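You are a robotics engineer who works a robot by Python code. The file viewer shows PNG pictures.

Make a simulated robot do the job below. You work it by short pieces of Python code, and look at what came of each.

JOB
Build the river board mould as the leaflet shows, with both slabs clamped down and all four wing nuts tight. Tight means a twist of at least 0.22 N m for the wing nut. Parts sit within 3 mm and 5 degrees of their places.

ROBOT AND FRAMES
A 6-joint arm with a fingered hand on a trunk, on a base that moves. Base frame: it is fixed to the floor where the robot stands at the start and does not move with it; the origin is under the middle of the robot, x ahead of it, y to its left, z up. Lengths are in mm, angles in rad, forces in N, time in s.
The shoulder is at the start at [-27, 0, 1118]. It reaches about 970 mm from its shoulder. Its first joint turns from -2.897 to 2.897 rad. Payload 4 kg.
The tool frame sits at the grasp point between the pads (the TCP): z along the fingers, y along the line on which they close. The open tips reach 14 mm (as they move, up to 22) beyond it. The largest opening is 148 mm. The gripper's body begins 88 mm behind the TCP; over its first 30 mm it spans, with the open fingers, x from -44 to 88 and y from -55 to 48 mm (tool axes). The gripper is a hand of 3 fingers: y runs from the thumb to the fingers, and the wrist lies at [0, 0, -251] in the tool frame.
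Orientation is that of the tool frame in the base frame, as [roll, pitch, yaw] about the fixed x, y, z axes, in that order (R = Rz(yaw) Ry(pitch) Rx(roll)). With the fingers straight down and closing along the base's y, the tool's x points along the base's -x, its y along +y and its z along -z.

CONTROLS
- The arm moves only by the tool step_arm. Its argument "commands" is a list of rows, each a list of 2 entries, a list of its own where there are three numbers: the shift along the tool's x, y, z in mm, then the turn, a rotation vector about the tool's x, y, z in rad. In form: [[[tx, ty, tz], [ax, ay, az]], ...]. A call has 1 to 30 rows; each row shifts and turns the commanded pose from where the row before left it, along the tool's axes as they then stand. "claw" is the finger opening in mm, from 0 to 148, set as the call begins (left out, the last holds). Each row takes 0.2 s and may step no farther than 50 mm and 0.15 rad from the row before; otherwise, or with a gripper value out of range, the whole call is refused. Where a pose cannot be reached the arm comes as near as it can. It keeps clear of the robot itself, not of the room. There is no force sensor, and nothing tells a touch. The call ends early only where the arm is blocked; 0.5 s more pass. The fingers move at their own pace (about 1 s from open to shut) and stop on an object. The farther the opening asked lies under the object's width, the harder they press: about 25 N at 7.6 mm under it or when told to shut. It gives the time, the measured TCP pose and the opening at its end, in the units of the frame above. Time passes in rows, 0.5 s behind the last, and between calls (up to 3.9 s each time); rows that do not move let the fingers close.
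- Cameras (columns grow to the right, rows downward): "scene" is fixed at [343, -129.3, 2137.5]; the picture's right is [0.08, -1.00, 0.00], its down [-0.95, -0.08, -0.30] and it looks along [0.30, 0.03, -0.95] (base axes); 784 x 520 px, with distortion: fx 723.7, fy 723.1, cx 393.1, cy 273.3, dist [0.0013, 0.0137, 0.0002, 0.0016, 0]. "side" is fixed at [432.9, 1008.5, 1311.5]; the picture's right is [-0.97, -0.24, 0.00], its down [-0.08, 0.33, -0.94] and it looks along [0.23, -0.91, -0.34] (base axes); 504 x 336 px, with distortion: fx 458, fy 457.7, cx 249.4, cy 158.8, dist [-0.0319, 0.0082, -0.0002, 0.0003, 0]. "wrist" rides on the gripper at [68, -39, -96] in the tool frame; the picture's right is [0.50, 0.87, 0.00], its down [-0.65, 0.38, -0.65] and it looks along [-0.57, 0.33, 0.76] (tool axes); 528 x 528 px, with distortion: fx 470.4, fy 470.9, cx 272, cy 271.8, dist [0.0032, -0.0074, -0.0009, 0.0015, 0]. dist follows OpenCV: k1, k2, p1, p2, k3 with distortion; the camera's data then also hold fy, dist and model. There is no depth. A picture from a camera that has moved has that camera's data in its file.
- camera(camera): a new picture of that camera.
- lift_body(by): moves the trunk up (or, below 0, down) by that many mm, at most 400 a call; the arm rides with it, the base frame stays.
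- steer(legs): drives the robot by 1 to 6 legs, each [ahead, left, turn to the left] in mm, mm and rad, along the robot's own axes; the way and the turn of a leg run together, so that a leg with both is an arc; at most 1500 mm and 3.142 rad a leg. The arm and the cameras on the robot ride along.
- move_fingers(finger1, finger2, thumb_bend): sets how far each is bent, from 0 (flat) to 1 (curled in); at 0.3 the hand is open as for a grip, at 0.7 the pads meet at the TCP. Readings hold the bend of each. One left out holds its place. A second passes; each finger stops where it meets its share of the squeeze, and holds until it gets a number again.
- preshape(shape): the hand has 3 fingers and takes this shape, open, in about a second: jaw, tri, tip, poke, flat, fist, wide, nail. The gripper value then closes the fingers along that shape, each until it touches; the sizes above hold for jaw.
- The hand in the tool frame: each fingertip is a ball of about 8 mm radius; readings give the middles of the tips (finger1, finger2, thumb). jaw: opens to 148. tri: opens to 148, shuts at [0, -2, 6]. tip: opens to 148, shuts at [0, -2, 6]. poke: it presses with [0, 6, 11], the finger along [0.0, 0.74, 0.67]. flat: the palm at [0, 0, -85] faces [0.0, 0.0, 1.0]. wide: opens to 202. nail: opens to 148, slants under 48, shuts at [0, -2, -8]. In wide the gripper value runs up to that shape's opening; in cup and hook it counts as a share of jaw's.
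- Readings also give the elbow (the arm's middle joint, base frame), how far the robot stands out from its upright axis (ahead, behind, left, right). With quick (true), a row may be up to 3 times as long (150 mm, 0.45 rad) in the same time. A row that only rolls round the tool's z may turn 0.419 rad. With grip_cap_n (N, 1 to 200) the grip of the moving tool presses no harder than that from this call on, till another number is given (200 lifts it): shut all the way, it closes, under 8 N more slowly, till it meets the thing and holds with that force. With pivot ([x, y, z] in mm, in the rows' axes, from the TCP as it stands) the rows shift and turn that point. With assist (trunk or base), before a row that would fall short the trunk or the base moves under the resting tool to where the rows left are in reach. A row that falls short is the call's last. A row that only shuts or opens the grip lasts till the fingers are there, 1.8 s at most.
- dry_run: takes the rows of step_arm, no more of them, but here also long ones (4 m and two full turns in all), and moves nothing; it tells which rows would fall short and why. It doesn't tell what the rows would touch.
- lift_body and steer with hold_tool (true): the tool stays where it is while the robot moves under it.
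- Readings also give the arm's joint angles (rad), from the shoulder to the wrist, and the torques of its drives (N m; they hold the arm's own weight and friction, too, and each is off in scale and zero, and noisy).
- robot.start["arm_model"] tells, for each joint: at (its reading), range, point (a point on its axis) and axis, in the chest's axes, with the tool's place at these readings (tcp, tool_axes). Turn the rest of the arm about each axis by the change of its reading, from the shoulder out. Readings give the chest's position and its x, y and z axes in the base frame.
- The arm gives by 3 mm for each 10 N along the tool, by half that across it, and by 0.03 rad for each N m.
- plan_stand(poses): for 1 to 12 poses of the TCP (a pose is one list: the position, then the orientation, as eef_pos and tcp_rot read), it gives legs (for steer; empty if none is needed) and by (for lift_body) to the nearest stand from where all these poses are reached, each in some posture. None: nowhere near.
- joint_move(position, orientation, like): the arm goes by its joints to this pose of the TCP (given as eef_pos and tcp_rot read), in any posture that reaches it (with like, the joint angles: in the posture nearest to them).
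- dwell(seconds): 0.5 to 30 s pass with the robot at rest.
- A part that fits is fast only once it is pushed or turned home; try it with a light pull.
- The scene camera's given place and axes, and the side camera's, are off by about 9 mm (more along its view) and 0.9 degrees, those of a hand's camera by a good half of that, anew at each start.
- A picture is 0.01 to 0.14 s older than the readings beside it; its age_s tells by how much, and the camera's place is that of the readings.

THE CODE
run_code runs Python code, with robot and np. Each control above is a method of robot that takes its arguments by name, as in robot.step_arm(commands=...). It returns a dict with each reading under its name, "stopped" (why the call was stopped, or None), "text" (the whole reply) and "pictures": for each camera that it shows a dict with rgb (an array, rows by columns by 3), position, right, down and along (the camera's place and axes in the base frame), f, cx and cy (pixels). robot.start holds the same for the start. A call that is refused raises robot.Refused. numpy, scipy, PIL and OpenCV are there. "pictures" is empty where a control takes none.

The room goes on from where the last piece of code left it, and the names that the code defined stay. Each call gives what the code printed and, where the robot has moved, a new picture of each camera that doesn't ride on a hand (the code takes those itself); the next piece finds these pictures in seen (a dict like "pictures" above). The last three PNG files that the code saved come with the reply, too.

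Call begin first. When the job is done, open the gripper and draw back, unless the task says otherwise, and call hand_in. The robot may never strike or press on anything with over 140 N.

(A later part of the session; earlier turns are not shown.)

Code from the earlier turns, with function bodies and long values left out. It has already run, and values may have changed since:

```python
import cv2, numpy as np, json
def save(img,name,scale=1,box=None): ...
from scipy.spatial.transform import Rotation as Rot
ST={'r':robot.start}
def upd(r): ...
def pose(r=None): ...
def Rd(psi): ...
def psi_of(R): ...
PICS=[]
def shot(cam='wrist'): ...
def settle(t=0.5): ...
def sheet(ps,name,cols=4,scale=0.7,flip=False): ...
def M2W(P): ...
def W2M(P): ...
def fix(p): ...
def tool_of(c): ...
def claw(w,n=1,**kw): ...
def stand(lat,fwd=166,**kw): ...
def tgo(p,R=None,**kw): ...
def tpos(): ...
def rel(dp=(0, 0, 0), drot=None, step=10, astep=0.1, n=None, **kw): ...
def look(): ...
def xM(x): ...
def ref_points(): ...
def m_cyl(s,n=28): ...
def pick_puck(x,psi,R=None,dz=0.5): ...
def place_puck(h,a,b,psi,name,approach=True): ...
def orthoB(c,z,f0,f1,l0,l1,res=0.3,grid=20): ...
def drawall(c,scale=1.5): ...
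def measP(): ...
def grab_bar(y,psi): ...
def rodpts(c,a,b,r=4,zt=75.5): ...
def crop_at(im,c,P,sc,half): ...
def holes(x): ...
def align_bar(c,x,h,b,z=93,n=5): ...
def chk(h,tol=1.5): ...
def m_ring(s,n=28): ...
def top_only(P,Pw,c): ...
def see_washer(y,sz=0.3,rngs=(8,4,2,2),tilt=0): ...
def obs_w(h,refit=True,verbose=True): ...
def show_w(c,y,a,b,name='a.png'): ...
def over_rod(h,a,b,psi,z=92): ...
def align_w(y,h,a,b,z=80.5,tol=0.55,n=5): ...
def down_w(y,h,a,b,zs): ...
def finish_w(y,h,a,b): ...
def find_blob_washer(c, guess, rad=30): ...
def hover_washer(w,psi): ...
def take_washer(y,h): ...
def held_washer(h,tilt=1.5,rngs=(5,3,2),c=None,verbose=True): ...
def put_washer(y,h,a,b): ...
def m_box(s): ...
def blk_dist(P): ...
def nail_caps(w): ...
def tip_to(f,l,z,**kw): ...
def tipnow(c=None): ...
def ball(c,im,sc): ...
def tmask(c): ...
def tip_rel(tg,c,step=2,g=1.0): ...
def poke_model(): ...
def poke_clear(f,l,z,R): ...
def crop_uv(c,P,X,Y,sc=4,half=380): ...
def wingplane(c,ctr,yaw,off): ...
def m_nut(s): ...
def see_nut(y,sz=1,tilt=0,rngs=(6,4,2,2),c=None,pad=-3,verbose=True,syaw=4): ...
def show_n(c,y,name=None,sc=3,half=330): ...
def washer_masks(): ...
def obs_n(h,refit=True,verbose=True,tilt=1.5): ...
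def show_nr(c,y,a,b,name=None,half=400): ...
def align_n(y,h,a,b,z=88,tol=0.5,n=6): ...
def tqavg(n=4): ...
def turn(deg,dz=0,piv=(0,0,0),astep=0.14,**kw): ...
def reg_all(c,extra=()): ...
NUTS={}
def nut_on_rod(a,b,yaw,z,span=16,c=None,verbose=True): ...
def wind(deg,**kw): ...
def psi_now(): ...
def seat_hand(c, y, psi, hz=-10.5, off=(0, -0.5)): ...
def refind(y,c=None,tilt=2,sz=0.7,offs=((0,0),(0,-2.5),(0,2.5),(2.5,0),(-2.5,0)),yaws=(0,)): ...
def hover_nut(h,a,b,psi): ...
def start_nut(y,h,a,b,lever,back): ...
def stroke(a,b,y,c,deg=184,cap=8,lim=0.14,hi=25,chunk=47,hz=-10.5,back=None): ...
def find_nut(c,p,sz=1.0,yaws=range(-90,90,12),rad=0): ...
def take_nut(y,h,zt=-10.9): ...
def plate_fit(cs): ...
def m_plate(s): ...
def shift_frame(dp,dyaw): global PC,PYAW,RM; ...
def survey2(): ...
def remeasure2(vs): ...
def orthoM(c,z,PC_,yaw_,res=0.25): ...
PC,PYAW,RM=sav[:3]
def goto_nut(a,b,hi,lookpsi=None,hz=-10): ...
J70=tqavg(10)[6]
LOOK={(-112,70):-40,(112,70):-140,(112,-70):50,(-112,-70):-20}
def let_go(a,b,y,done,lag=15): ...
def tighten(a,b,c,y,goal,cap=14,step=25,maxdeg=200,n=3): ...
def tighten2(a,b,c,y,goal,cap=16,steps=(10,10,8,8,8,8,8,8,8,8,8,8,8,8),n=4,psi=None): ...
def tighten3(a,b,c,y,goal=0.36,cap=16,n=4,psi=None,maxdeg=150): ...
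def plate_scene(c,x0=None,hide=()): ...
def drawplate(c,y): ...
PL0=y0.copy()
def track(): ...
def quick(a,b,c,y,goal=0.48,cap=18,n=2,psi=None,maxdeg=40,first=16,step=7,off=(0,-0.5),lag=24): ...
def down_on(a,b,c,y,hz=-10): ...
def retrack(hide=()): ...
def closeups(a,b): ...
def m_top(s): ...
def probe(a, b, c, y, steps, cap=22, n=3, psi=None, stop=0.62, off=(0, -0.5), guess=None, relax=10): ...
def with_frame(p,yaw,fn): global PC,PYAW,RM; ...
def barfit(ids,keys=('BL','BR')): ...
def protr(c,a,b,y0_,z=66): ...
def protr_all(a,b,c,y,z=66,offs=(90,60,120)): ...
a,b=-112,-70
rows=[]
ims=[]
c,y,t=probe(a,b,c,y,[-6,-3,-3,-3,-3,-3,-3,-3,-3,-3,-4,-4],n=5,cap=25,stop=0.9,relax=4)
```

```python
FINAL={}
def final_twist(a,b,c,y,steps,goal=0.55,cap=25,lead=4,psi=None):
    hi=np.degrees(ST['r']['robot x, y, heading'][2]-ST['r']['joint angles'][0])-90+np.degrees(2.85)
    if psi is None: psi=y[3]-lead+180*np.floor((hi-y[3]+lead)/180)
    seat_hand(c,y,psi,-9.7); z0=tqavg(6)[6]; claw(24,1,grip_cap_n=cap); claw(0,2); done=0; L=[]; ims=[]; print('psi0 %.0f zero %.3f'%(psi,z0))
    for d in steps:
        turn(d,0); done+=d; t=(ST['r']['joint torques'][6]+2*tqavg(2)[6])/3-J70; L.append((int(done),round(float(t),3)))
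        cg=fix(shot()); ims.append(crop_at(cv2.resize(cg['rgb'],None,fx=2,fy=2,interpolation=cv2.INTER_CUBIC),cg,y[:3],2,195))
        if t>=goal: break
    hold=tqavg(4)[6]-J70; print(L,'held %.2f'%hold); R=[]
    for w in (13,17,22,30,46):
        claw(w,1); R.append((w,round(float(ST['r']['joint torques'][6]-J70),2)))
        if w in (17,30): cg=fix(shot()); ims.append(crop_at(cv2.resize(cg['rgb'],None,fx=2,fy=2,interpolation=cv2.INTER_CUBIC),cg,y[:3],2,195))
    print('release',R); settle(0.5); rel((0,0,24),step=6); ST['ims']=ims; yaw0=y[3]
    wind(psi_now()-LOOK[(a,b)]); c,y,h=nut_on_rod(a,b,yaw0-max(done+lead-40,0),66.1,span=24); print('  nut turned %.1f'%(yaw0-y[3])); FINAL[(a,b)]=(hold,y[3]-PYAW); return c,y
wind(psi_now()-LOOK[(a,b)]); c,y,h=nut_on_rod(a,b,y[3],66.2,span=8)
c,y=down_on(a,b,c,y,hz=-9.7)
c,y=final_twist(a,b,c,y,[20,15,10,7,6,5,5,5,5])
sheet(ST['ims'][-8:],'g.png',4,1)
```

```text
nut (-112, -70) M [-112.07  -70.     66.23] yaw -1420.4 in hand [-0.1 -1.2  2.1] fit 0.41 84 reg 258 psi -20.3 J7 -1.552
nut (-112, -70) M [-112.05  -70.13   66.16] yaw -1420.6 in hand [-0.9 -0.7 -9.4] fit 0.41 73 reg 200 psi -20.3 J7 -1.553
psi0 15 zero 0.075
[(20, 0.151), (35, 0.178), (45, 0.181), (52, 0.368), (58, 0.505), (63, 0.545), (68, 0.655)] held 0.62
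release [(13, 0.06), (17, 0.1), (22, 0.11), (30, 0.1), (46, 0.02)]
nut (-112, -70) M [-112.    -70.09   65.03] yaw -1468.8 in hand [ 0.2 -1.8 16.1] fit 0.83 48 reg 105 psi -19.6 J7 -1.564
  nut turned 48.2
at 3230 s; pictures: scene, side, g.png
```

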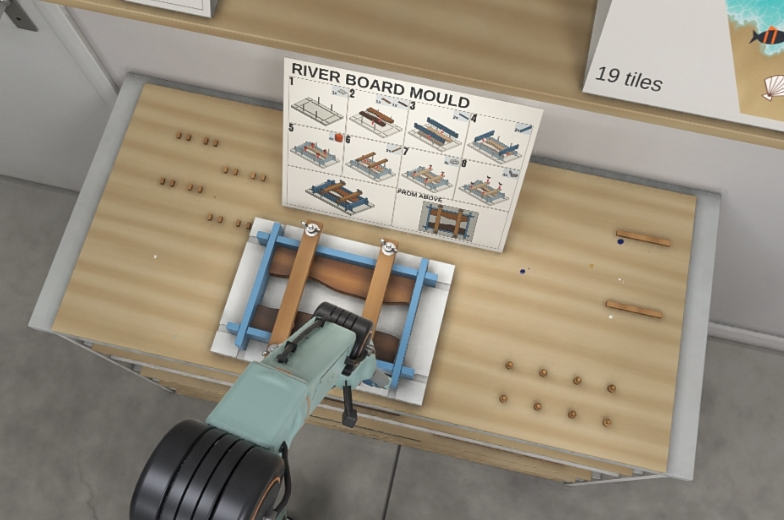

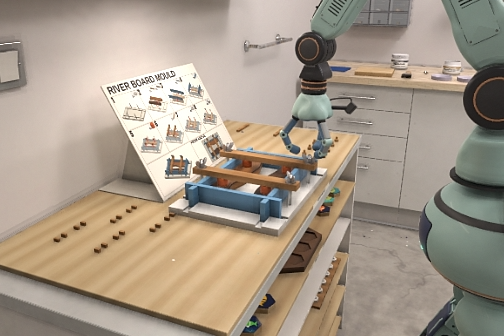

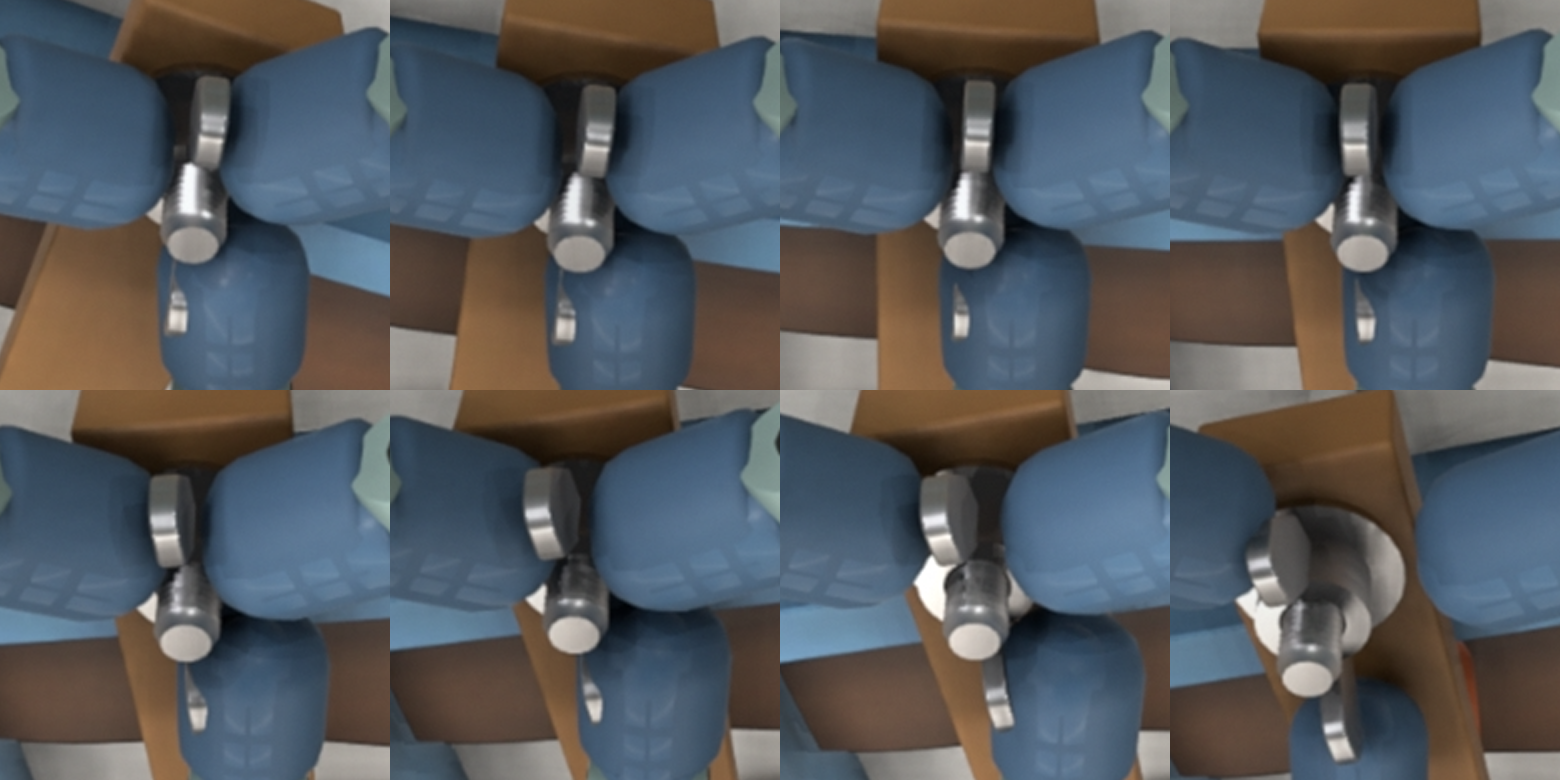

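```python
def plate_scene2(c,hide=()):
    best=None
    for dx in (-6,0,6):
        for dy in (-6,0,6):
            y1,f1=plate_scene(c,np.r_[PC+[dx,dy,0],PYAW,0,0,260,380],hide); s=f1[0]-0.002*f1[1]
            if best is None or s<best[0]: best=(s,y1,f1)
    return best[1:]
def retrack(hide=()):
    sc=fix(shot('scene')); y1,f1=plate_scene2(sc,hide=hide); print('plate',(y1-PL0)[[0,1,3]].round(2),'step',(y1[:2]-PC[:2]).round(2),round(y1[3]-PYAW,2),f1)
    shift_frame(y1[:3]-PC,y1[3]-PYAW); ST['sc']=(sc,y1)
retrack([(215,295,405,420)])
c,y,h=nut_on_rod(a,b,-1450,66.1,span=24); print('rel yaw',y[3]-PYAW,'seat was',-1450.0+11.2)
save(np.hstack([drawplate(*ST['sc']),cv2.resize(c['rgb'],(690,690))]),'pl.png')
```

```text
plate [-12.12  -3.91   0.02] step [ 1.55 -5.94] 1.09 (np.float64(0.07878081824941975), 281)
nut (-112, -70) M [-112.05  -70.03   66.29] yaw -1448.8 in hand [-4.6 -7.2 14.4] fit 0.40 84 reg 327 psi -19.8 J7 -1.564
rel yaw -1438.6969254936444 seat was -1438.8
at 3231 s; pictures: scene, side, pl.png
```

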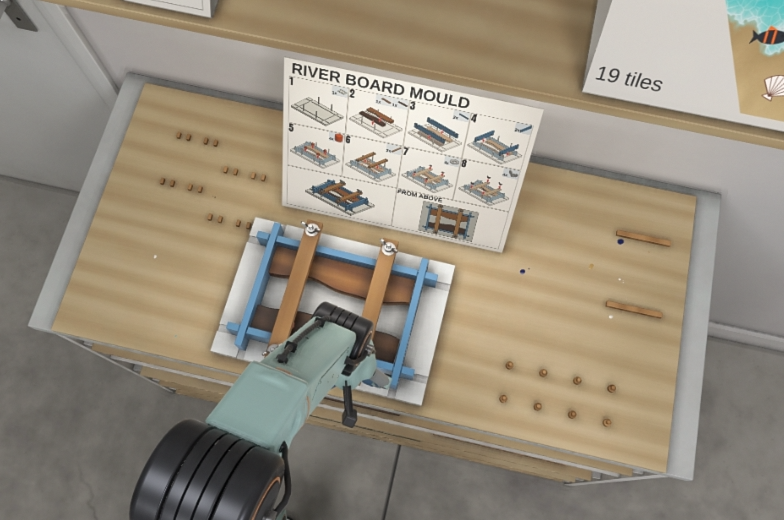

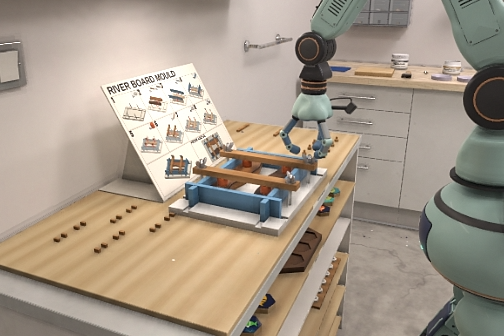

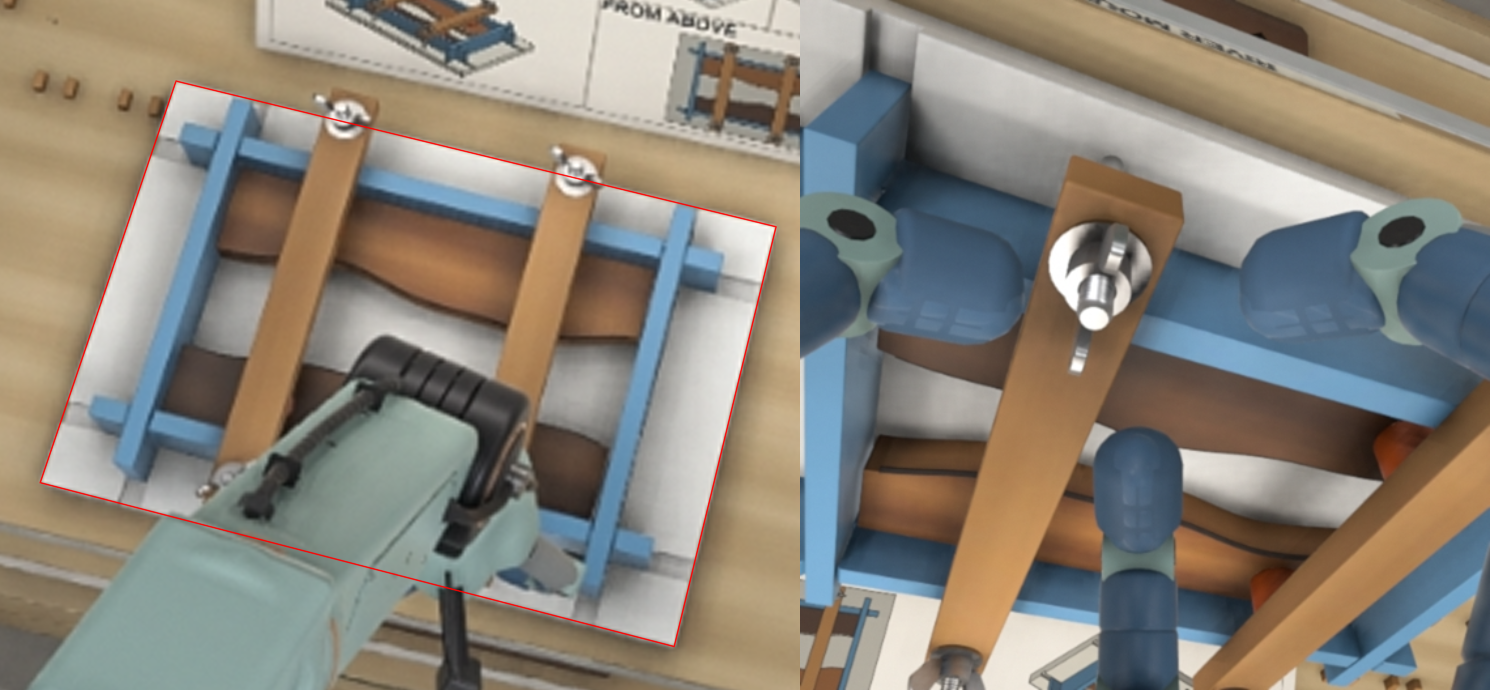

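```python
FINAL[(a,b)]=(0.62,y[3]-PYAW)
def final_twist(a,b,c,y,steps,goal=0.48,cap=25,lead=4,psi=None):
    hi=np.degrees(ST['r']['robot x, y, heading'][2]-ST['r']['joint angles'][0])-90+np.degrees(2.85)
    if psi is None: psi=y[3]-lead+180*np.floor((hi-y[3]+lead)/180)
    seat_hand(c,y,psi,-9.8); z0=tqavg(6)[6]; claw(24,1,grip_cap_n=cap); claw(0,2); done=0; L=[]; ims=[]; print('psi0 %.0f zero %.3f'%(psi,z0))
    def pic(): cg=fix(shot()); ims.append(crop_at(cv2.resize(cg['rgb'],None,fx=2,fy=2,interpolation=cv2.INTER_CUBIC),cg,y[:3],2,195))
    for d in steps:
        turn(d,0); done+=d; t=(ST['r']['joint torques'][6]+2*tqavg(2)[6])/3-J70; L.append((int(done),round(float(t),3))); pic()
        if t>=goal: break
    hold=tqavg(4)[6]-J70; print(L,'held %.2f'%hold); R=[]
    tq=lambda:round(float(ST['r']['joint torques'][6]-J70),2)
    claw(14,1); R.append(tq()); pic()
    back=max(done+lead-16,0)
    for i in range(2): turn(-back/2); R.append(tq())
    pic(); claw(22,1); R.append(tq()); claw(46,2); R.append(tq()); pic()
    print('release',R); rel((0,0,24),step=6); ST['ims']=ims; yaw0=y[3]
    wind(psi_now()-LOOK[(a,b)]); c,y,h=nut_on_rod(a,b,yaw0,66.1,span=16); print('  nut turned %.1f'%(yaw0-y[3]),'reg',ST['reg'][0].round(1)); FINAL[(a,b)]=(hold,y[3]-PYAW); return c,y
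a,b=112,-70
c,y=goto_nut(a,b,60,LOOK[(a,b)]); print('rel yaw',y[3]-PYAW)
c,y=final_twist(a,b,c,y,[14,7,6,5,5,5,5])
sheet(ST['ims'][-8:],'g.png',4,1)
```

```text
nut (112, -70) M [112.13 -69.99  66.47] yaw -1383.4 in hand [-0.9 -0.8 15.1] fit 0.48 89 reg 152 psi 49.9 J7 -2.723
nut (112, -70) M [112.17 -70.05  65.9 ] yaw -1383.4 in hand [  0.7   0.1 -10.1] fit 0.44 81 reg 127 psi 49.9 J7 -2.719
rel yaw -1373.2941500243435
psi0 53 zero 0.067
[(14, 0.071), (21, 0.235), (27, 0.498)] held 0.45
release [0.09, 0.06, -0.0, 0.1, -0.0]
nut (112, -70) M [112.12 -69.95  66.8 ] yaw -1383.7 in hand [-0.2 -1.5 13.1] fit 0.46 90 reg 160 psi 50.1 J7 -2.721
  nut turned 0.3 reg [ 1.  -0.3  0.2]
at 3260 s; pictures: scene, side, g.png
```

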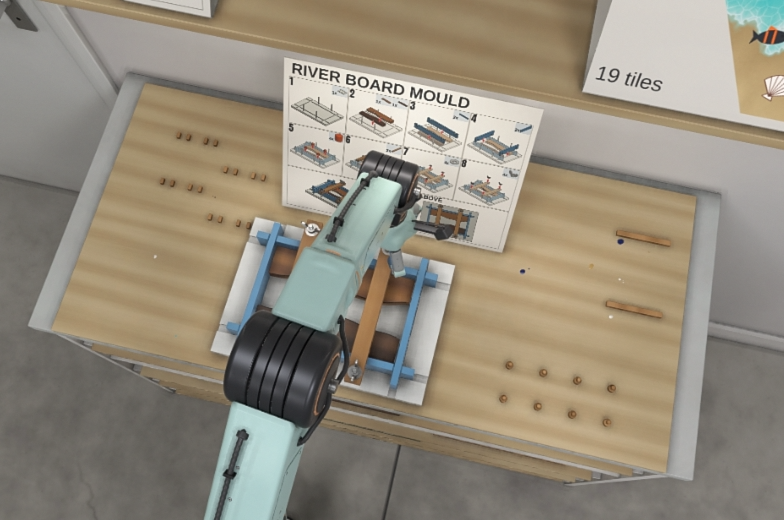

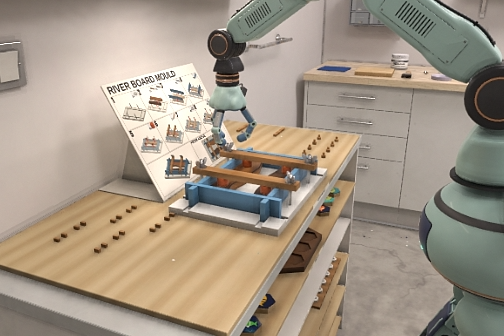

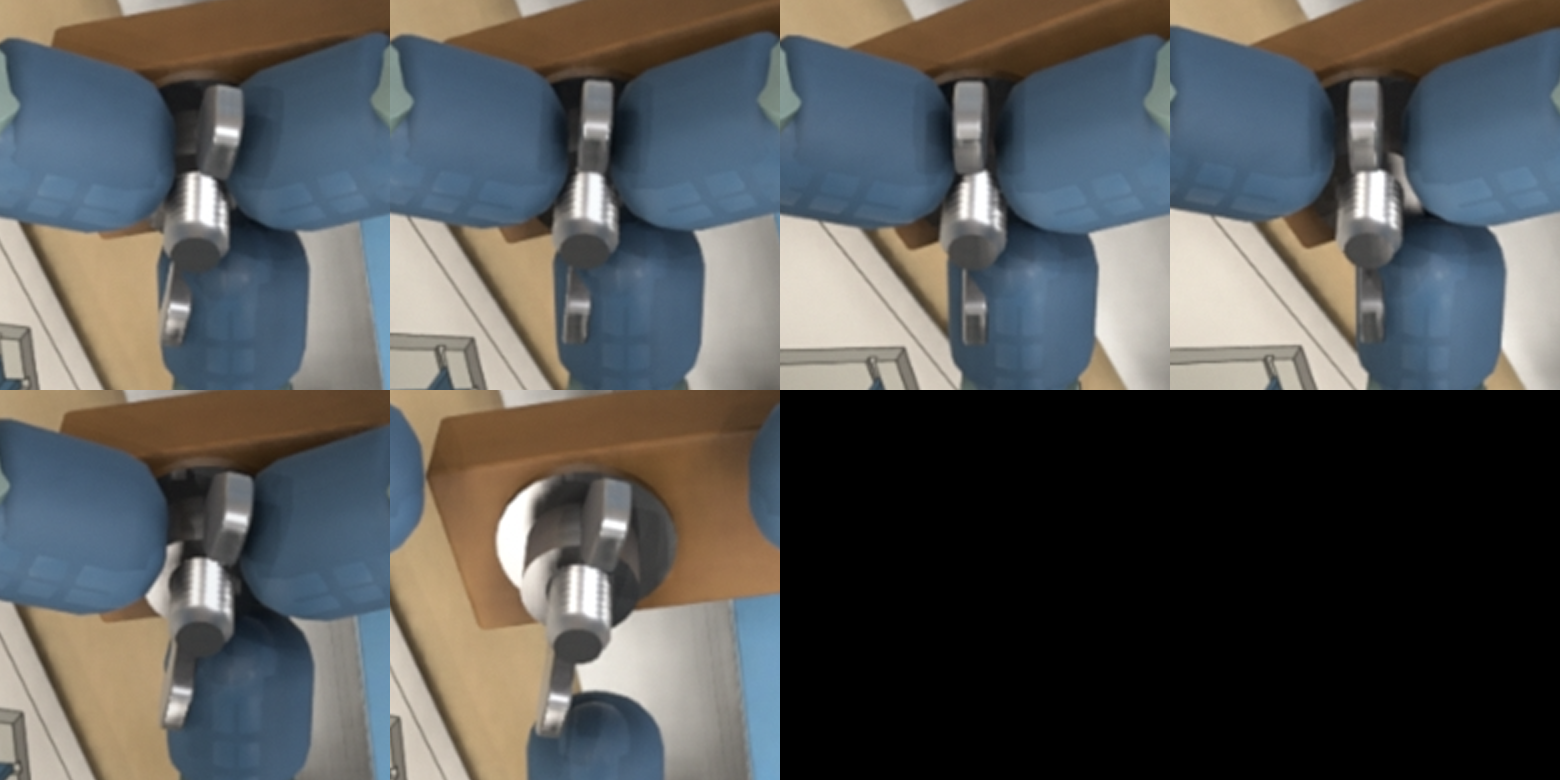

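```python
c,y=down_on(a,b,c,y,hz=-9.8)
c,y=final_twist(a,b,c,y,[16,7,5,4,4,4,4,4],goal=0.56)
allims=ST['ims'][-4:]
for a,b in [(112,70),(-112,70)]:
    c,y=goto_nut(a,b,60,LOOK[(a,b)]); print('rel yaw',y[3]-PYAW,'reg',ST['reg'][0].round(1))
    c,y=final_twist(a,b,c,y,[16,7,5,4,4,4,4,4],goal=0.56); allims+=ST['ims'][-4:]
print(FINAL)
sheet(allims,'g.png',4,1)
```

```text
nut (112, -70) M [112.25 -70.06  65.99] yaw -1383.7 in hand [ 0.5  0.3 -8.8] fit 0.40 83 reg 132 psi 50.0 J7 -2.719
psi0 52 zero 0.085
[(16, 0.065), (23, 0.205), (28, 0.398), (32, 0.585)] held 0.53
release [0.15, 0.12, 0.11, 0.02, 0.04]
nut (112, -70) M [112.14 -69.89  67.04] yaw -1383.7 in hand [ 0.  -1.6 12.9] fit 0.42 90 reg 158 psi 50.1 J7 -2.728
  nut turned -0.1 reg [ 0.  -0.4 -0.3]
nut (112, 70) M [112.16  70.05  66.06] yaw -1370.2 in hand [-0.5 -1.3 15. ] fit 0.37 72 reg 186 psi -140.0 J7 0.841
nut (112, 70) M [112.05  70.03  65.94] yaw -1370.1 in hand [-0.4 -0.1 -9.5] fit 0.40 63 reg 111 psi -140.0 J7 0.843
rel yaw -1359.9420193176793 reg [ 0.1  0.4 -0.4]
psi0 66 zero 0.058
[(16, 0.128), (23, 0.361), (28, 0.501), (32, 0.551), (36, 0.491), (40, 0.598)] held 0.50
release [0.06, 0.03, -0.12, -0.0, -0.0]
nut (112, 70) M [112.35  69.98  64.92] yaw -1381.2 in hand [ 0.3  0.8 15.1] fit 0.78 60 reg 161 psi -140.0 J7 0.841
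  nut turned 11.1 reg [-0.6 -0.3  0.2]
nut (-112, 70) M [-112.01   69.99   65.97] yaw -1510.5 in hand [-1.2  0.9 12.8] fit 0.74 56 reg 228 psi -40.1 J7 -0.801
nut (-112, 70) M [-112.02   69.67   66.07] yaw -1515.8 in hand [  1.5  -2.8 -11.1] fit 0.62 58 reg 205 psi -40.1 J7 -0.796
rel yaw -1505.6696728629151 reg [ 0.9  0.4 -1.6]
psi0 -80 zero 0.082
[(16, 0.068), (23, 0.111), (28, 0.168), (32, 0.181), (36, 0.251), (40, 0.125), (44, 0.145), (48, 0.281)] held 0.29
release [-0.01, -0.01, -0.06, -0.12, -0.02]
nut (-112, 70) M [-111.95   70.21   66.16] yaw -1523.6 in hand [ 0.4  1.2 14.8] fit 0.68 55 reg 222 psi -40.0 J7 -0.819
  nut turned 7.8 reg [ 0.1 -0.6 -1.9]
{(-112, -70): (0.62, np.float64(-1438.6969254936444)), (112, -70): (np.float64(0.533), np.float64(-1373.5405917437379)), (112, 70): (np.float64(0.49550000000000005), np.float64(-1371.0711181726242)), (-112, 70): (np.float64(0.2855), np.float64(-1513.5053708807936))}
at 3365 s; pictures: scene, side, g.png
```

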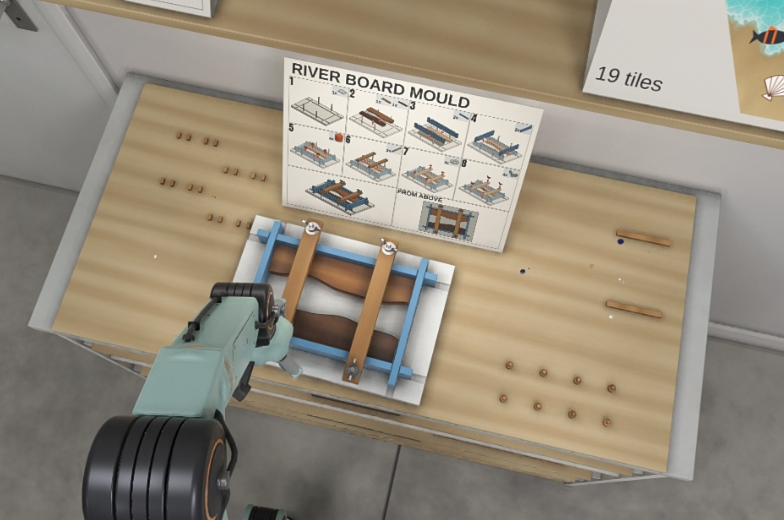

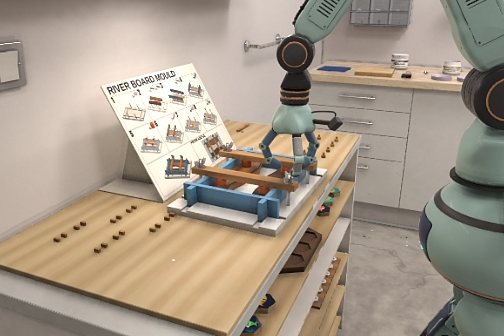

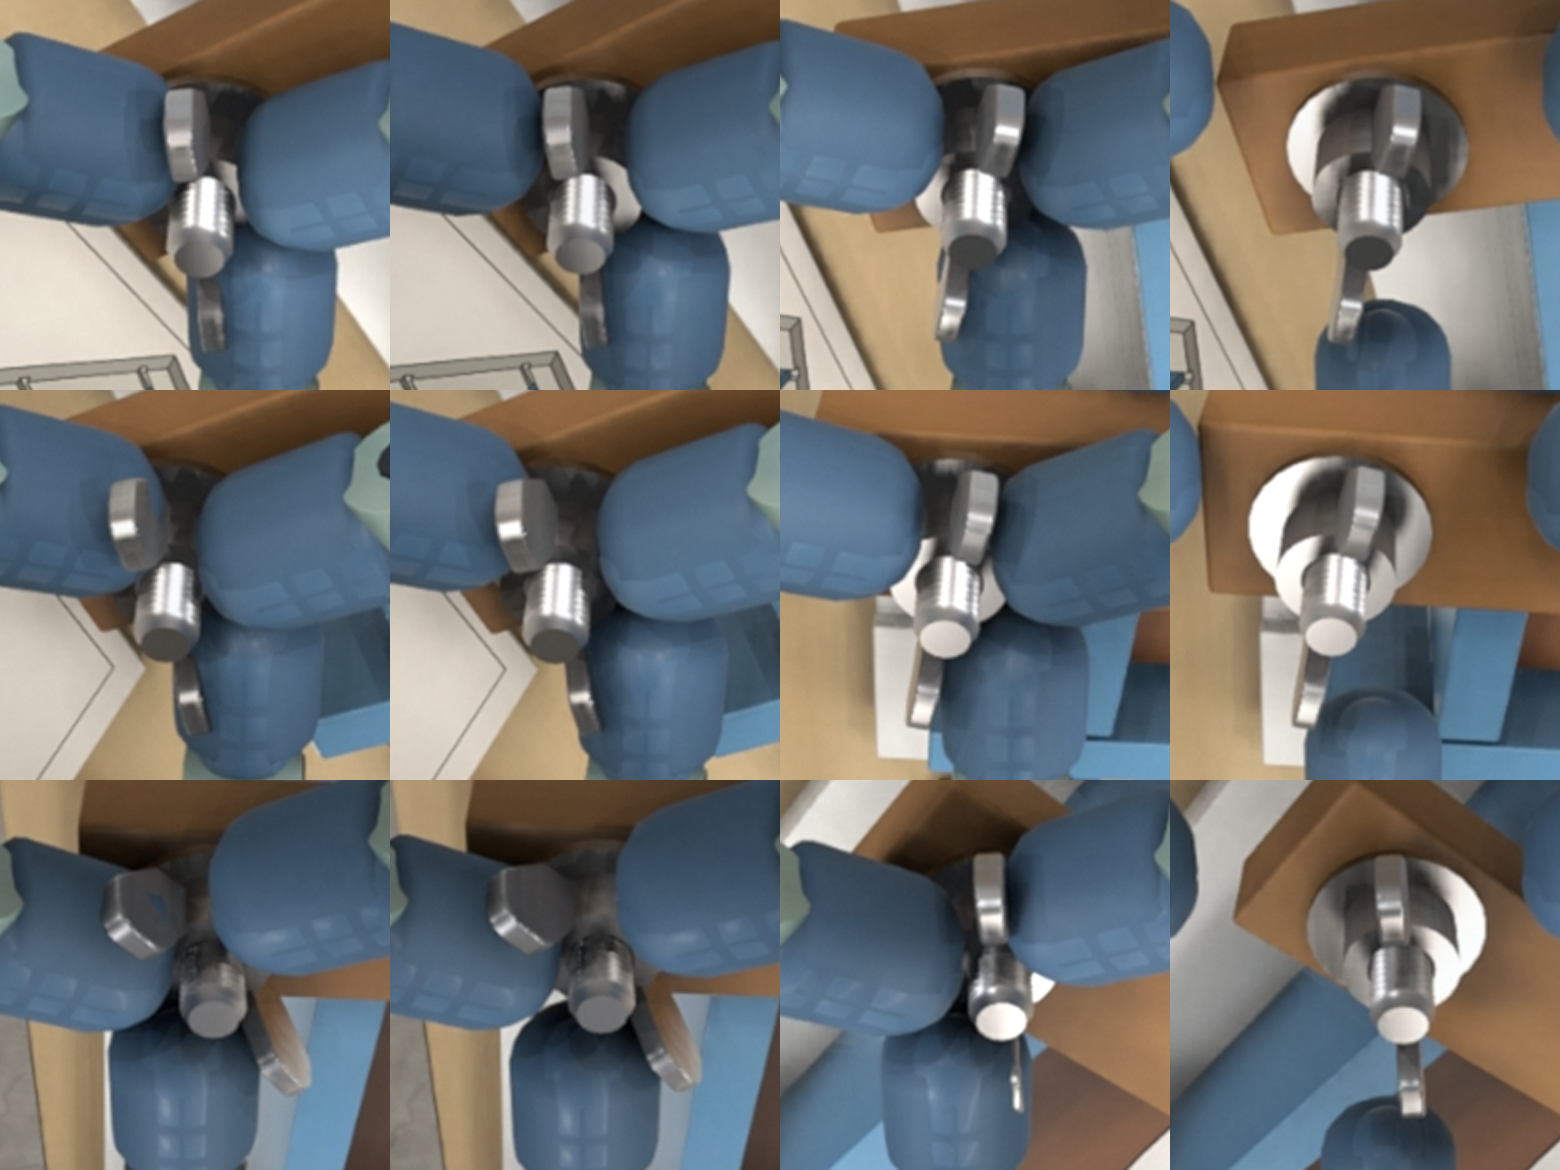

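```python
rel((0,0,20),step=8); tgo(np.r_[tpos()[:2],1005],step=20)
retrack([(120,265,310,420)])
NUTS[(-112,70)][:3]=M2W([-112,70,66.1]); NUTS[(-112,70)][3]=-1487.1+PYAW
NUTS[(112,70)][:3]=M2W([112,70,66.1]); NUTS[(112,70)][3]=-1359.9+PYAW
ims=[]
for a,b in [(112,70),(-112,70)]:
    c,y=goto_nut(a,b,60,LOOK[(a,b)],hz=4); print('rel yaw',y[3]-PYAW,'reg',ST['reg'][0].round(1)); ims.append(show_nr(c,y,a,b,half=250))
sheet(ims,'g.png',2,1)
```

```text
plate [-10.09  -2.39  -0.82] step [2.03 1.52] -0.84 (np.float64(0.09033591625000023), 307)
nut (112, 70) M [112.16  70.01  66.02] yaw -1370.9 in hand [-0.4 -0.8 13.9] fit 0.42 72 reg 165 psi -139.8 J7 0.836
nut (112, 70) M [112.1   70.07  65.4 ] yaw -1371.0 in hand [0.1 0.1 5.1] fit 0.40 70 reg 142 psi -139.8 J7 0.836
rel yaw -1360.04396196746 reg [-0.3  0.5 -0.9]
nut (-112, 70) M [-112.     69.87   66.4 ] yaw -1497.0 in hand [-0.2 -1.  14.5] fit 0.38 88 reg 278 psi -39.9 J7 -0.796
nut (-112, 70) M [-112.07   69.89   66.37] yaw -1497.1 in hand [ 0.8 -0.2  4.1] fit 0.39 87 reg 277 psi -39.9 J7 -0.798
rel yaw -1486.1343349681608 reg [-0.2  0.6 -0.7]
at 3383 s; pictures: scene, side, g.png
```

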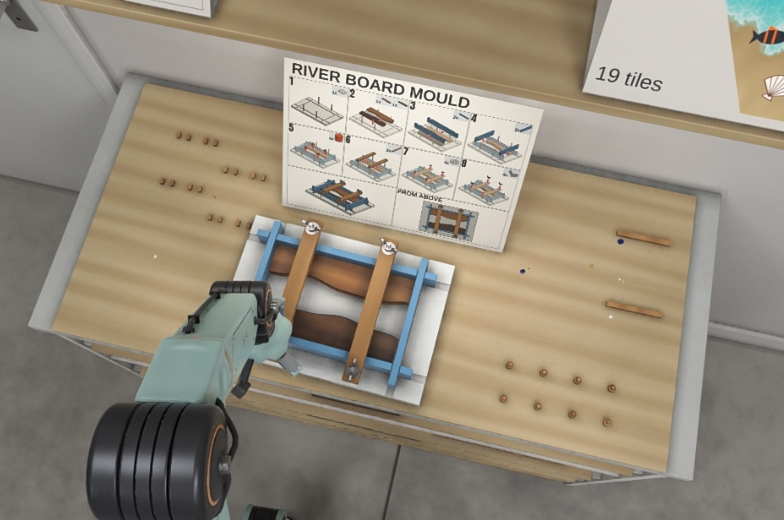

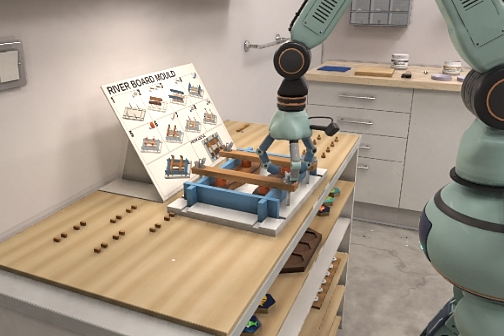

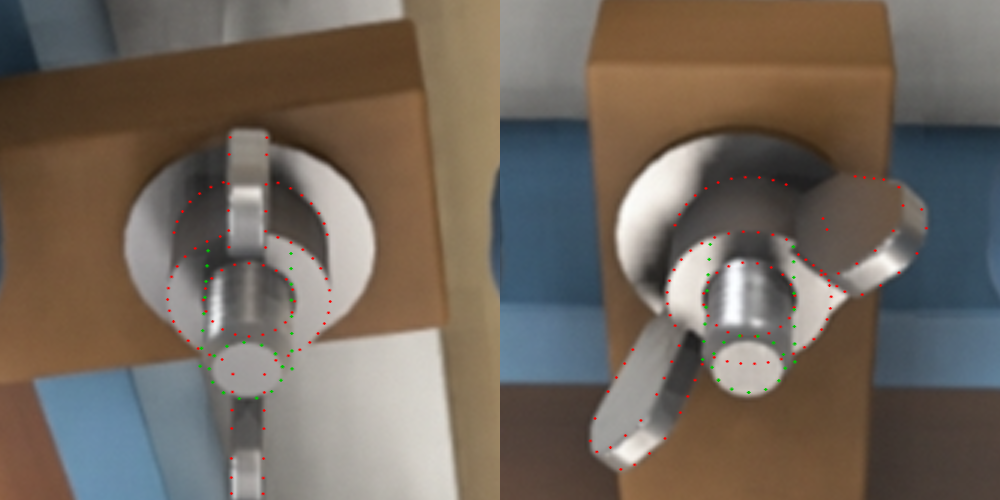

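```python
def final_twist(a,b,c,y,steps,goal=0.52,cap=25,lead=4,psi=None,keep=23):
    assert ST['fit'][0]<0.56 and ST['fit'][1]>=60,ST['fit']
    hi=np.degrees(ST['r']['robot x, y, heading'][2]-ST['r']['joint angles'][0])-90+np.degrees(2.85)
    if psi is None: psi=y[3]-lead+180*np.floor((hi-y[3]+lead)/180)
    seat_hand(c,y,psi,-9.8); z0=tqavg(6)[6]; claw(24,1,grip_cap_n=cap); claw(0,2); done=0; L=[]; ims=[]; print('psi0 %.0f zero %.3f'%(psi,z0))
    def pic(): cg=fix(shot()); ims.append(crop_at(cv2.resize(cg['rgb'],None,fx=2,fy=2,interpolation=cv2.INTER_CUBIC),cg,y[:3],2,195))
    for d in steps:
        turn(d,0); done+=d; t=(ST['r']['joint torques'][6]+2*tqavg(2)[6])/3-J70; L.append((int(done),round(float(t),3))); pic()
        if t>=goal: break
    hold=tqavg(3)[6]-J70; print(L,'held %.2f'%hold); R=[]
    tq=lambda:round(float(ST['r']['joint torques'][6]-J70),2)
    claw(15,1); R.append(tq()); pic()
    back=max(done+lead-keep,0)
    if back>1:
        for i in range(2): turn(-back/2); R.append(tq())
    pic(); claw(22,1); R.append(tq()); claw(46,2); R.append(tq()); pic()
    print('release',R); rel((0,0,24),step=6); ST['ims']=ims; rel0=y[3]-PYAW
    wind(psi_now()-LOOK[(a,b)]); retrack(HIDE[(a,b)]); c,y,h=nut_on_rod(a,b,rel0+PYAW,66.1,span=8); print('  nut turned %.1f'%(rel0-y[3]+PYAW),'reg',ST['reg'][0].round(1)); FINAL[(a,b)]=(round(hold,2),round(y[3]-PYAW,1)); return c,y
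HIDE={(-112,70):[(120,265,310,420)],(112,70):[(160,100,345,420)],(-112,-70):[(215,295,405,420)],(112,-70):[(220,130,425,420)]}
c,y=down_on(a,b,c,y,hz=-9.8)
c,y=final_twist(a,b,c,y,[16,7,5,4,4,4,4,4],goal=0.54)
sheet(ST['ims'][-8:],'g.png',4,1)
```

```text
nut (-112, 70) M [-112.04   69.86   66.39] yaw -1497.1 in hand [-0.5 -0.3 -9.8] fit 0.41 89 reg 309 psi -39.9 J7 -0.792
psi0 -61 zero 0.085
[(16, 0.061), (23, 0.268), (28, 0.391), (32, 0.488), (36, 0.495), (40, 0.558)] held 0.49
release [0.11, -0.0, -0.04, 0.14, -0.01]
plate [-10.7   -2.68  -0.75] step [-0.61 -0.29] 0.08 (np.float64(0.11200269057696581), 303)
nut (-112, 70) M [-112.04   69.95   65.98] yaw -1498.6 in hand [ 0.2 -0.7 14.3] fit 0.34 90 reg 275 psi -40.1 J7 -0.789
  nut turned 1.6 reg [-0.4  0.1 -0.7]
at 3409 s; pictures: scene, side, g.png
```

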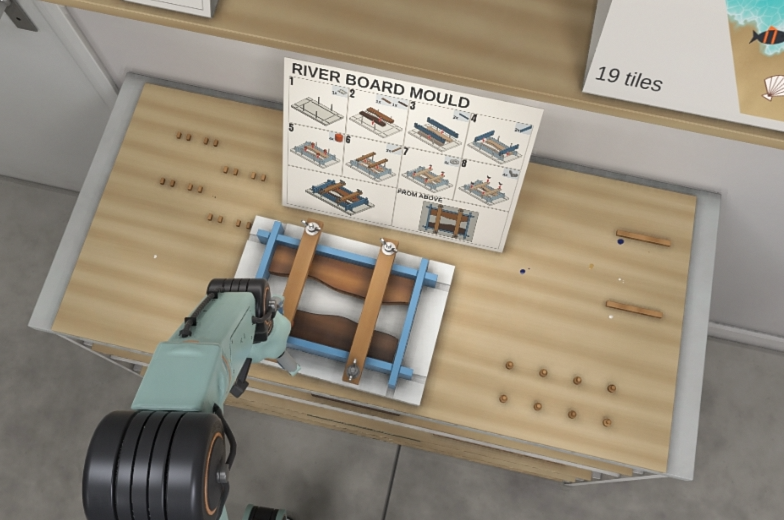

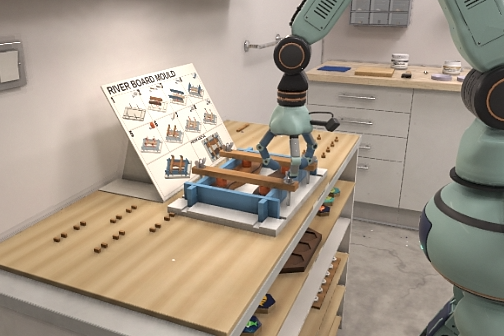

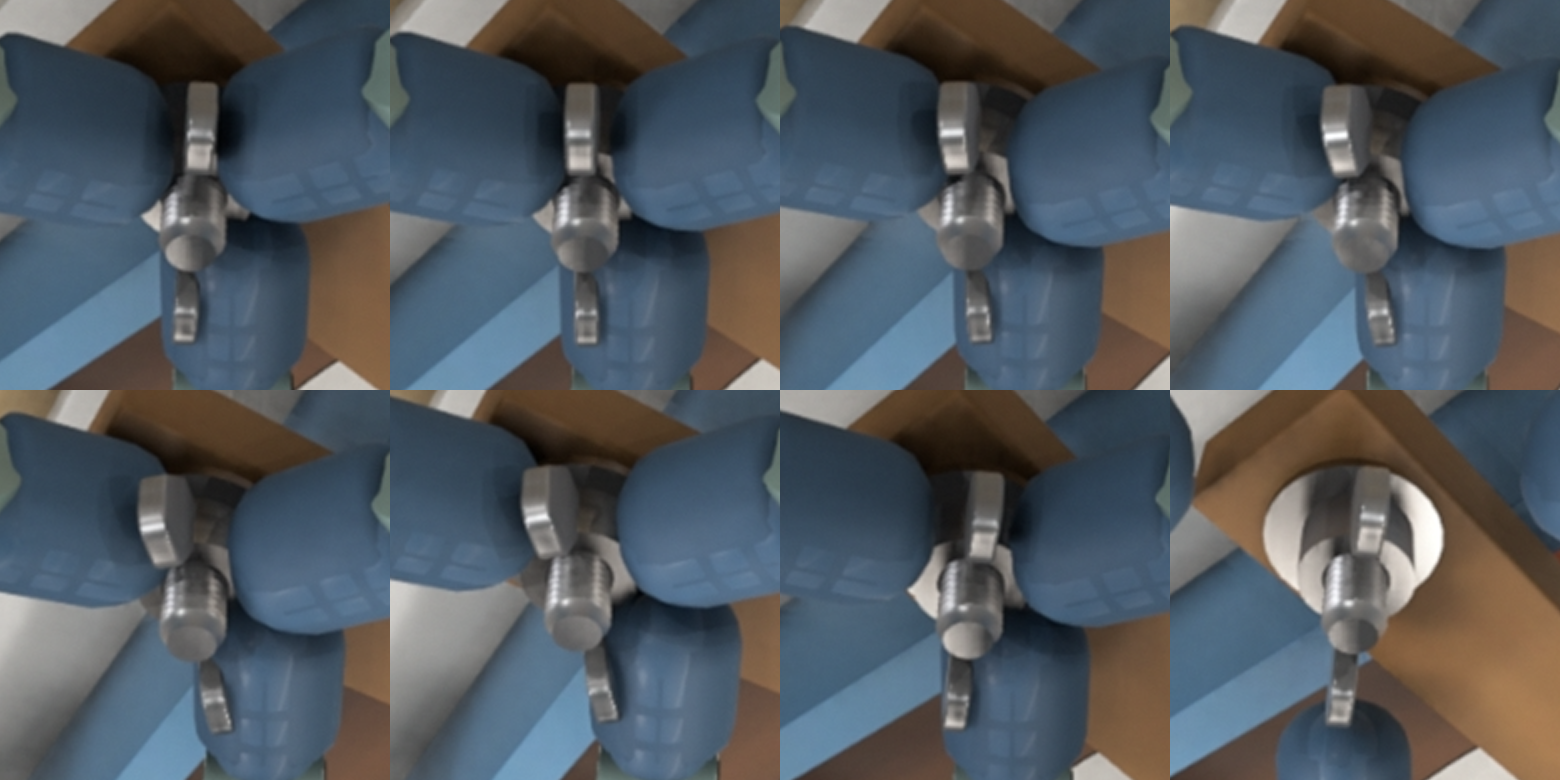

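```python
a,b=112,70
c,y=goto_nut(a,b,60,LOOK[(a,b)]); print('rel yaw',y[3]-PYAW,'reg',ST['reg'][0].round(1))
c,y=final_twist(a,b,c,y,[16,7,5,4,4,4,4,4],goal=0.53,psi=y[3]-4+1260)
print(FINAL)
sheet(ST['ims'][-8:],'g.png',4,1)
```

```text
nut (112, 70) M [112.11  70.03  65.69] yaw -1370.9 in hand [ 1.4  0.3 12. ] fit 0.32 74 reg 170 psi -140.1 J7 0.841
nut (112, 70) M [112.11  70.    65.9 ] yaw -1371.0 in hand [ -0.3  -1.2 -10.2] fit 0.39 62 reg 110 psi -140.1 J7 0.841
rel yaw -1360.1475549284053 reg [ 0.5  0.3 -0.6]
psi0 -115 zero 0.075
[(16, 0.085), (23, 0.325), (28, 0.505), (32, 0.558)] held 0.54
release [0.21, 0.07, -0.05, -0.0, -0.04]
plate [-10.93  -2.53  -0.68] step [-0.22  0.14] 0.06 (np.float64(0.09895330111008135), 196)
nut (112, 70) M [112.12  70.02  65.68] yaw -1371.0 in hand [-0.1 -0.9 14.5] fit 0.37 73 reg 168 psi -139.8 J7 0.833
  nut turned 0.0 reg [ 0.2  0.3 -0.2]
{(-112, -70): (0.62, np.float64(-1438.6969254936444)), (112, -70): (np.float64(0.533), np.float64(-1373.5405917437379)), (112, 70): (np.float64(0.54), np.float64(-1360.2)), (-112, 70): (np.float64(0.49), np.float64(-1487.8))}
at 3440 s; pictures: scene, side, g.png
```

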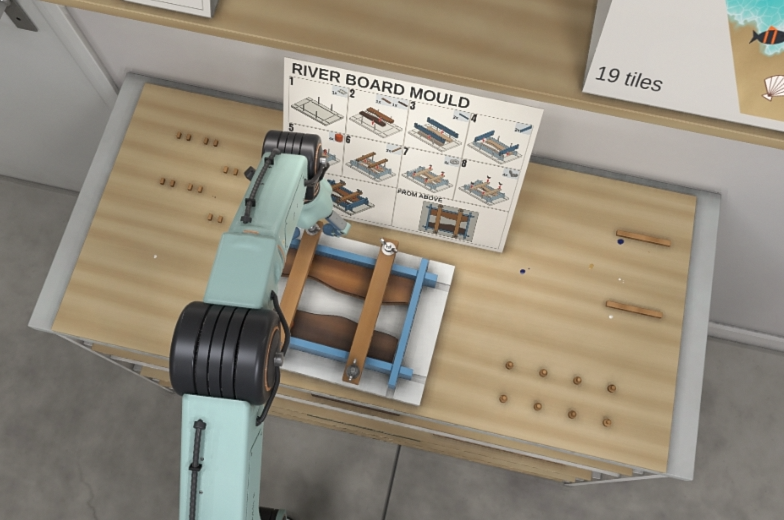

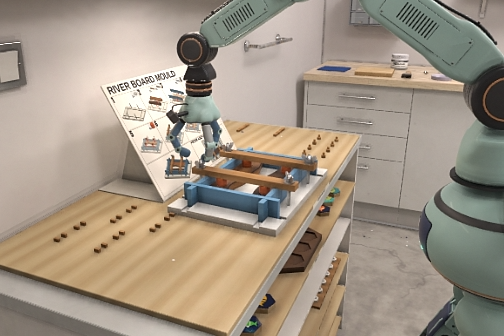

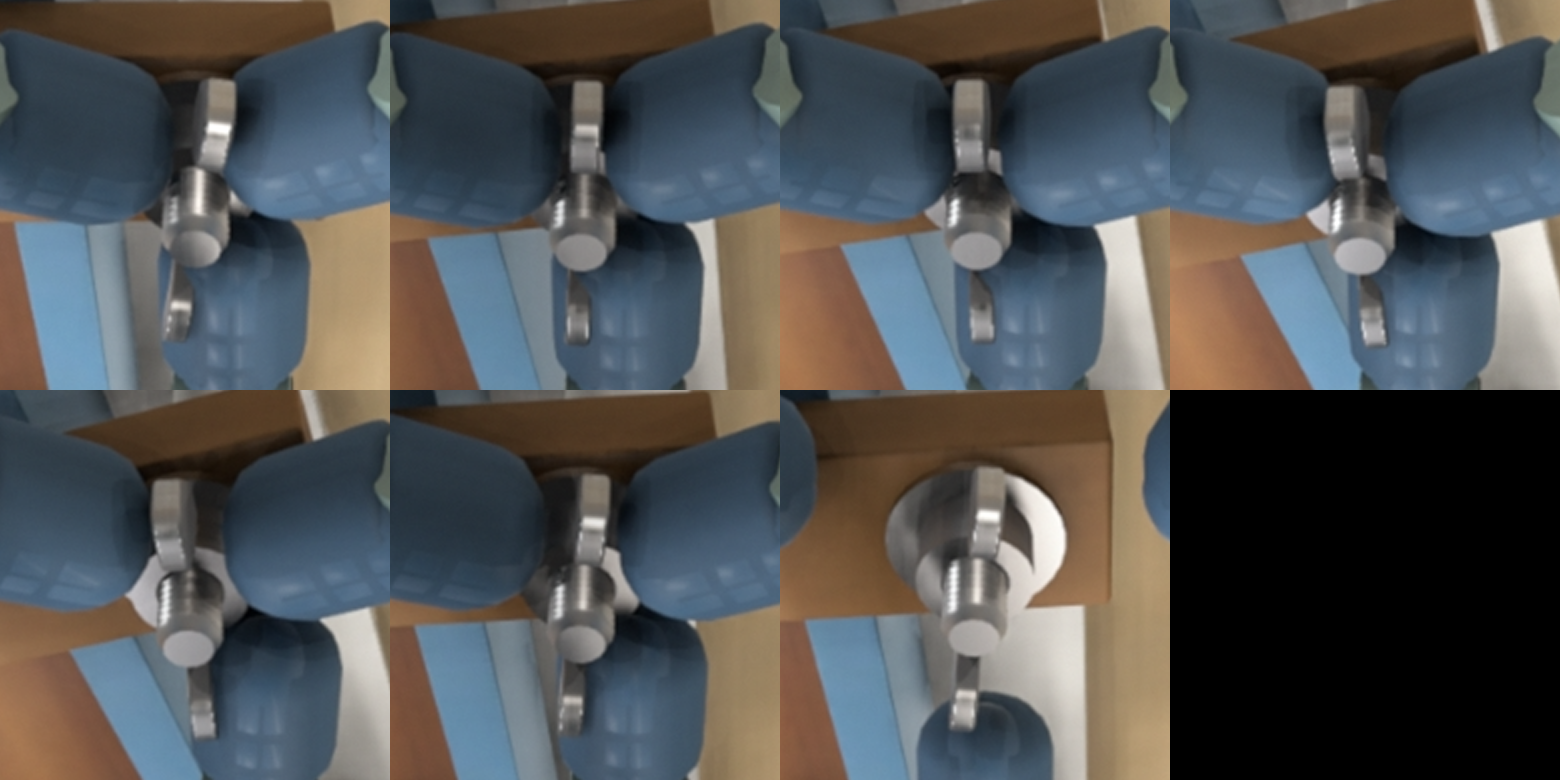

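```python
rel((0,0,20),step=8); tgo(np.r_[tpos()[:2],1005],step=20)
tgo(np.r_[M2W([-20,0,0])[:2],1020],Rd(-41),step=30)
upd(robot.preshape(shape='jaw')); claw(148,2,grip_cap_n=25)
print(ST['r']['fingertips'],ST['r']['stands out'],ST['r']['robot x, y, heading'])
```

```text
[[71.2, 40.4, 6.4], [-71.0, 40.9, 6.3], [-0.2, -81.7, 6.0]] [553.0, 260.0, 351.0, 260.0] [203.0, 64.4, -0.129]
at 3447 s; pictures: scene, side
```

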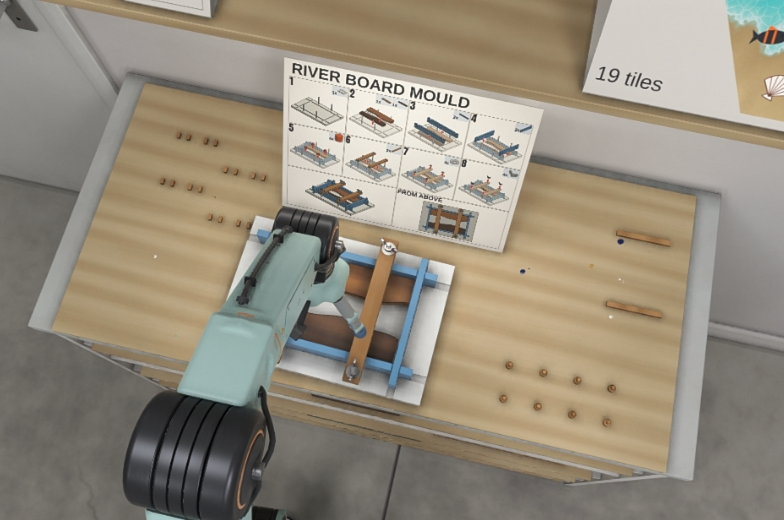

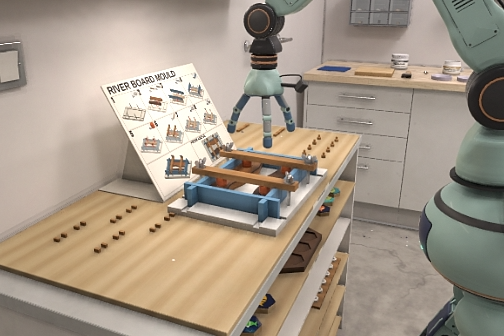

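```python
stand(50,0)
retrack([(150,330,420,520)]) if False else None
sc=fix(shot('scene')); y1,f1=plate_scene2(sc); print((y1-PL0)[[0,1,3]].round(2),f1)
TIP=np.array([-71.0,40.9,6.3])
def push_pose(phi,tilt):
    # finger2 points outwards along world azimuth phi; hand leans back by tilt
    R=Rd(phi-30); ax=np.array([-np.sin(np.radians(phi)),np.cos(np.radians(phi)),0])
    return Rot.from_rotvec(-np.radians(tilt)*ax).as_matrix()@R
Rp=push_pose(PYAW+10,15); print(Rp@TIP,Rp[:,2])
def tip_to(pm,R=None,**kw):
    R=Rp if R is None else R
    return tgo(M2W(pm)-R@TIP,R,**kw)
tgo(np.r_[(M2W([-155,-76,0])-Rp@TIP)[:2],1020],step=30)
tip_to([-155,-76,110],step=20); tip_to([-150,-76,25],step=15)
c=reg_all(look()); pt,Rt=tool_of(c); print('tip by camera',W2M(pt+Rt@TIP).round(1),'by arm',W2M(tpos()+pose()[1]@TIP).round(1),ST['reg'])
save(c['rgb'],'w.png')
```

```text
stand: fwd -2 lat 47 head -0.127
[-10.97  -2.72  -0.72] (np.float64(0.13751779648194817), 398)
[80.767 -1.233 15.122] [ 0.259 -0.004 -0.966]
tip by camera [-150.3  -75.    24.7] by arm [-149.7  -75.2   24.9] (array([-0.522,  0.129, -0.133]), np.int64(247), np.float64(0.2824347239680402))
at 3453 s; pictures: scene, side, w.png
```

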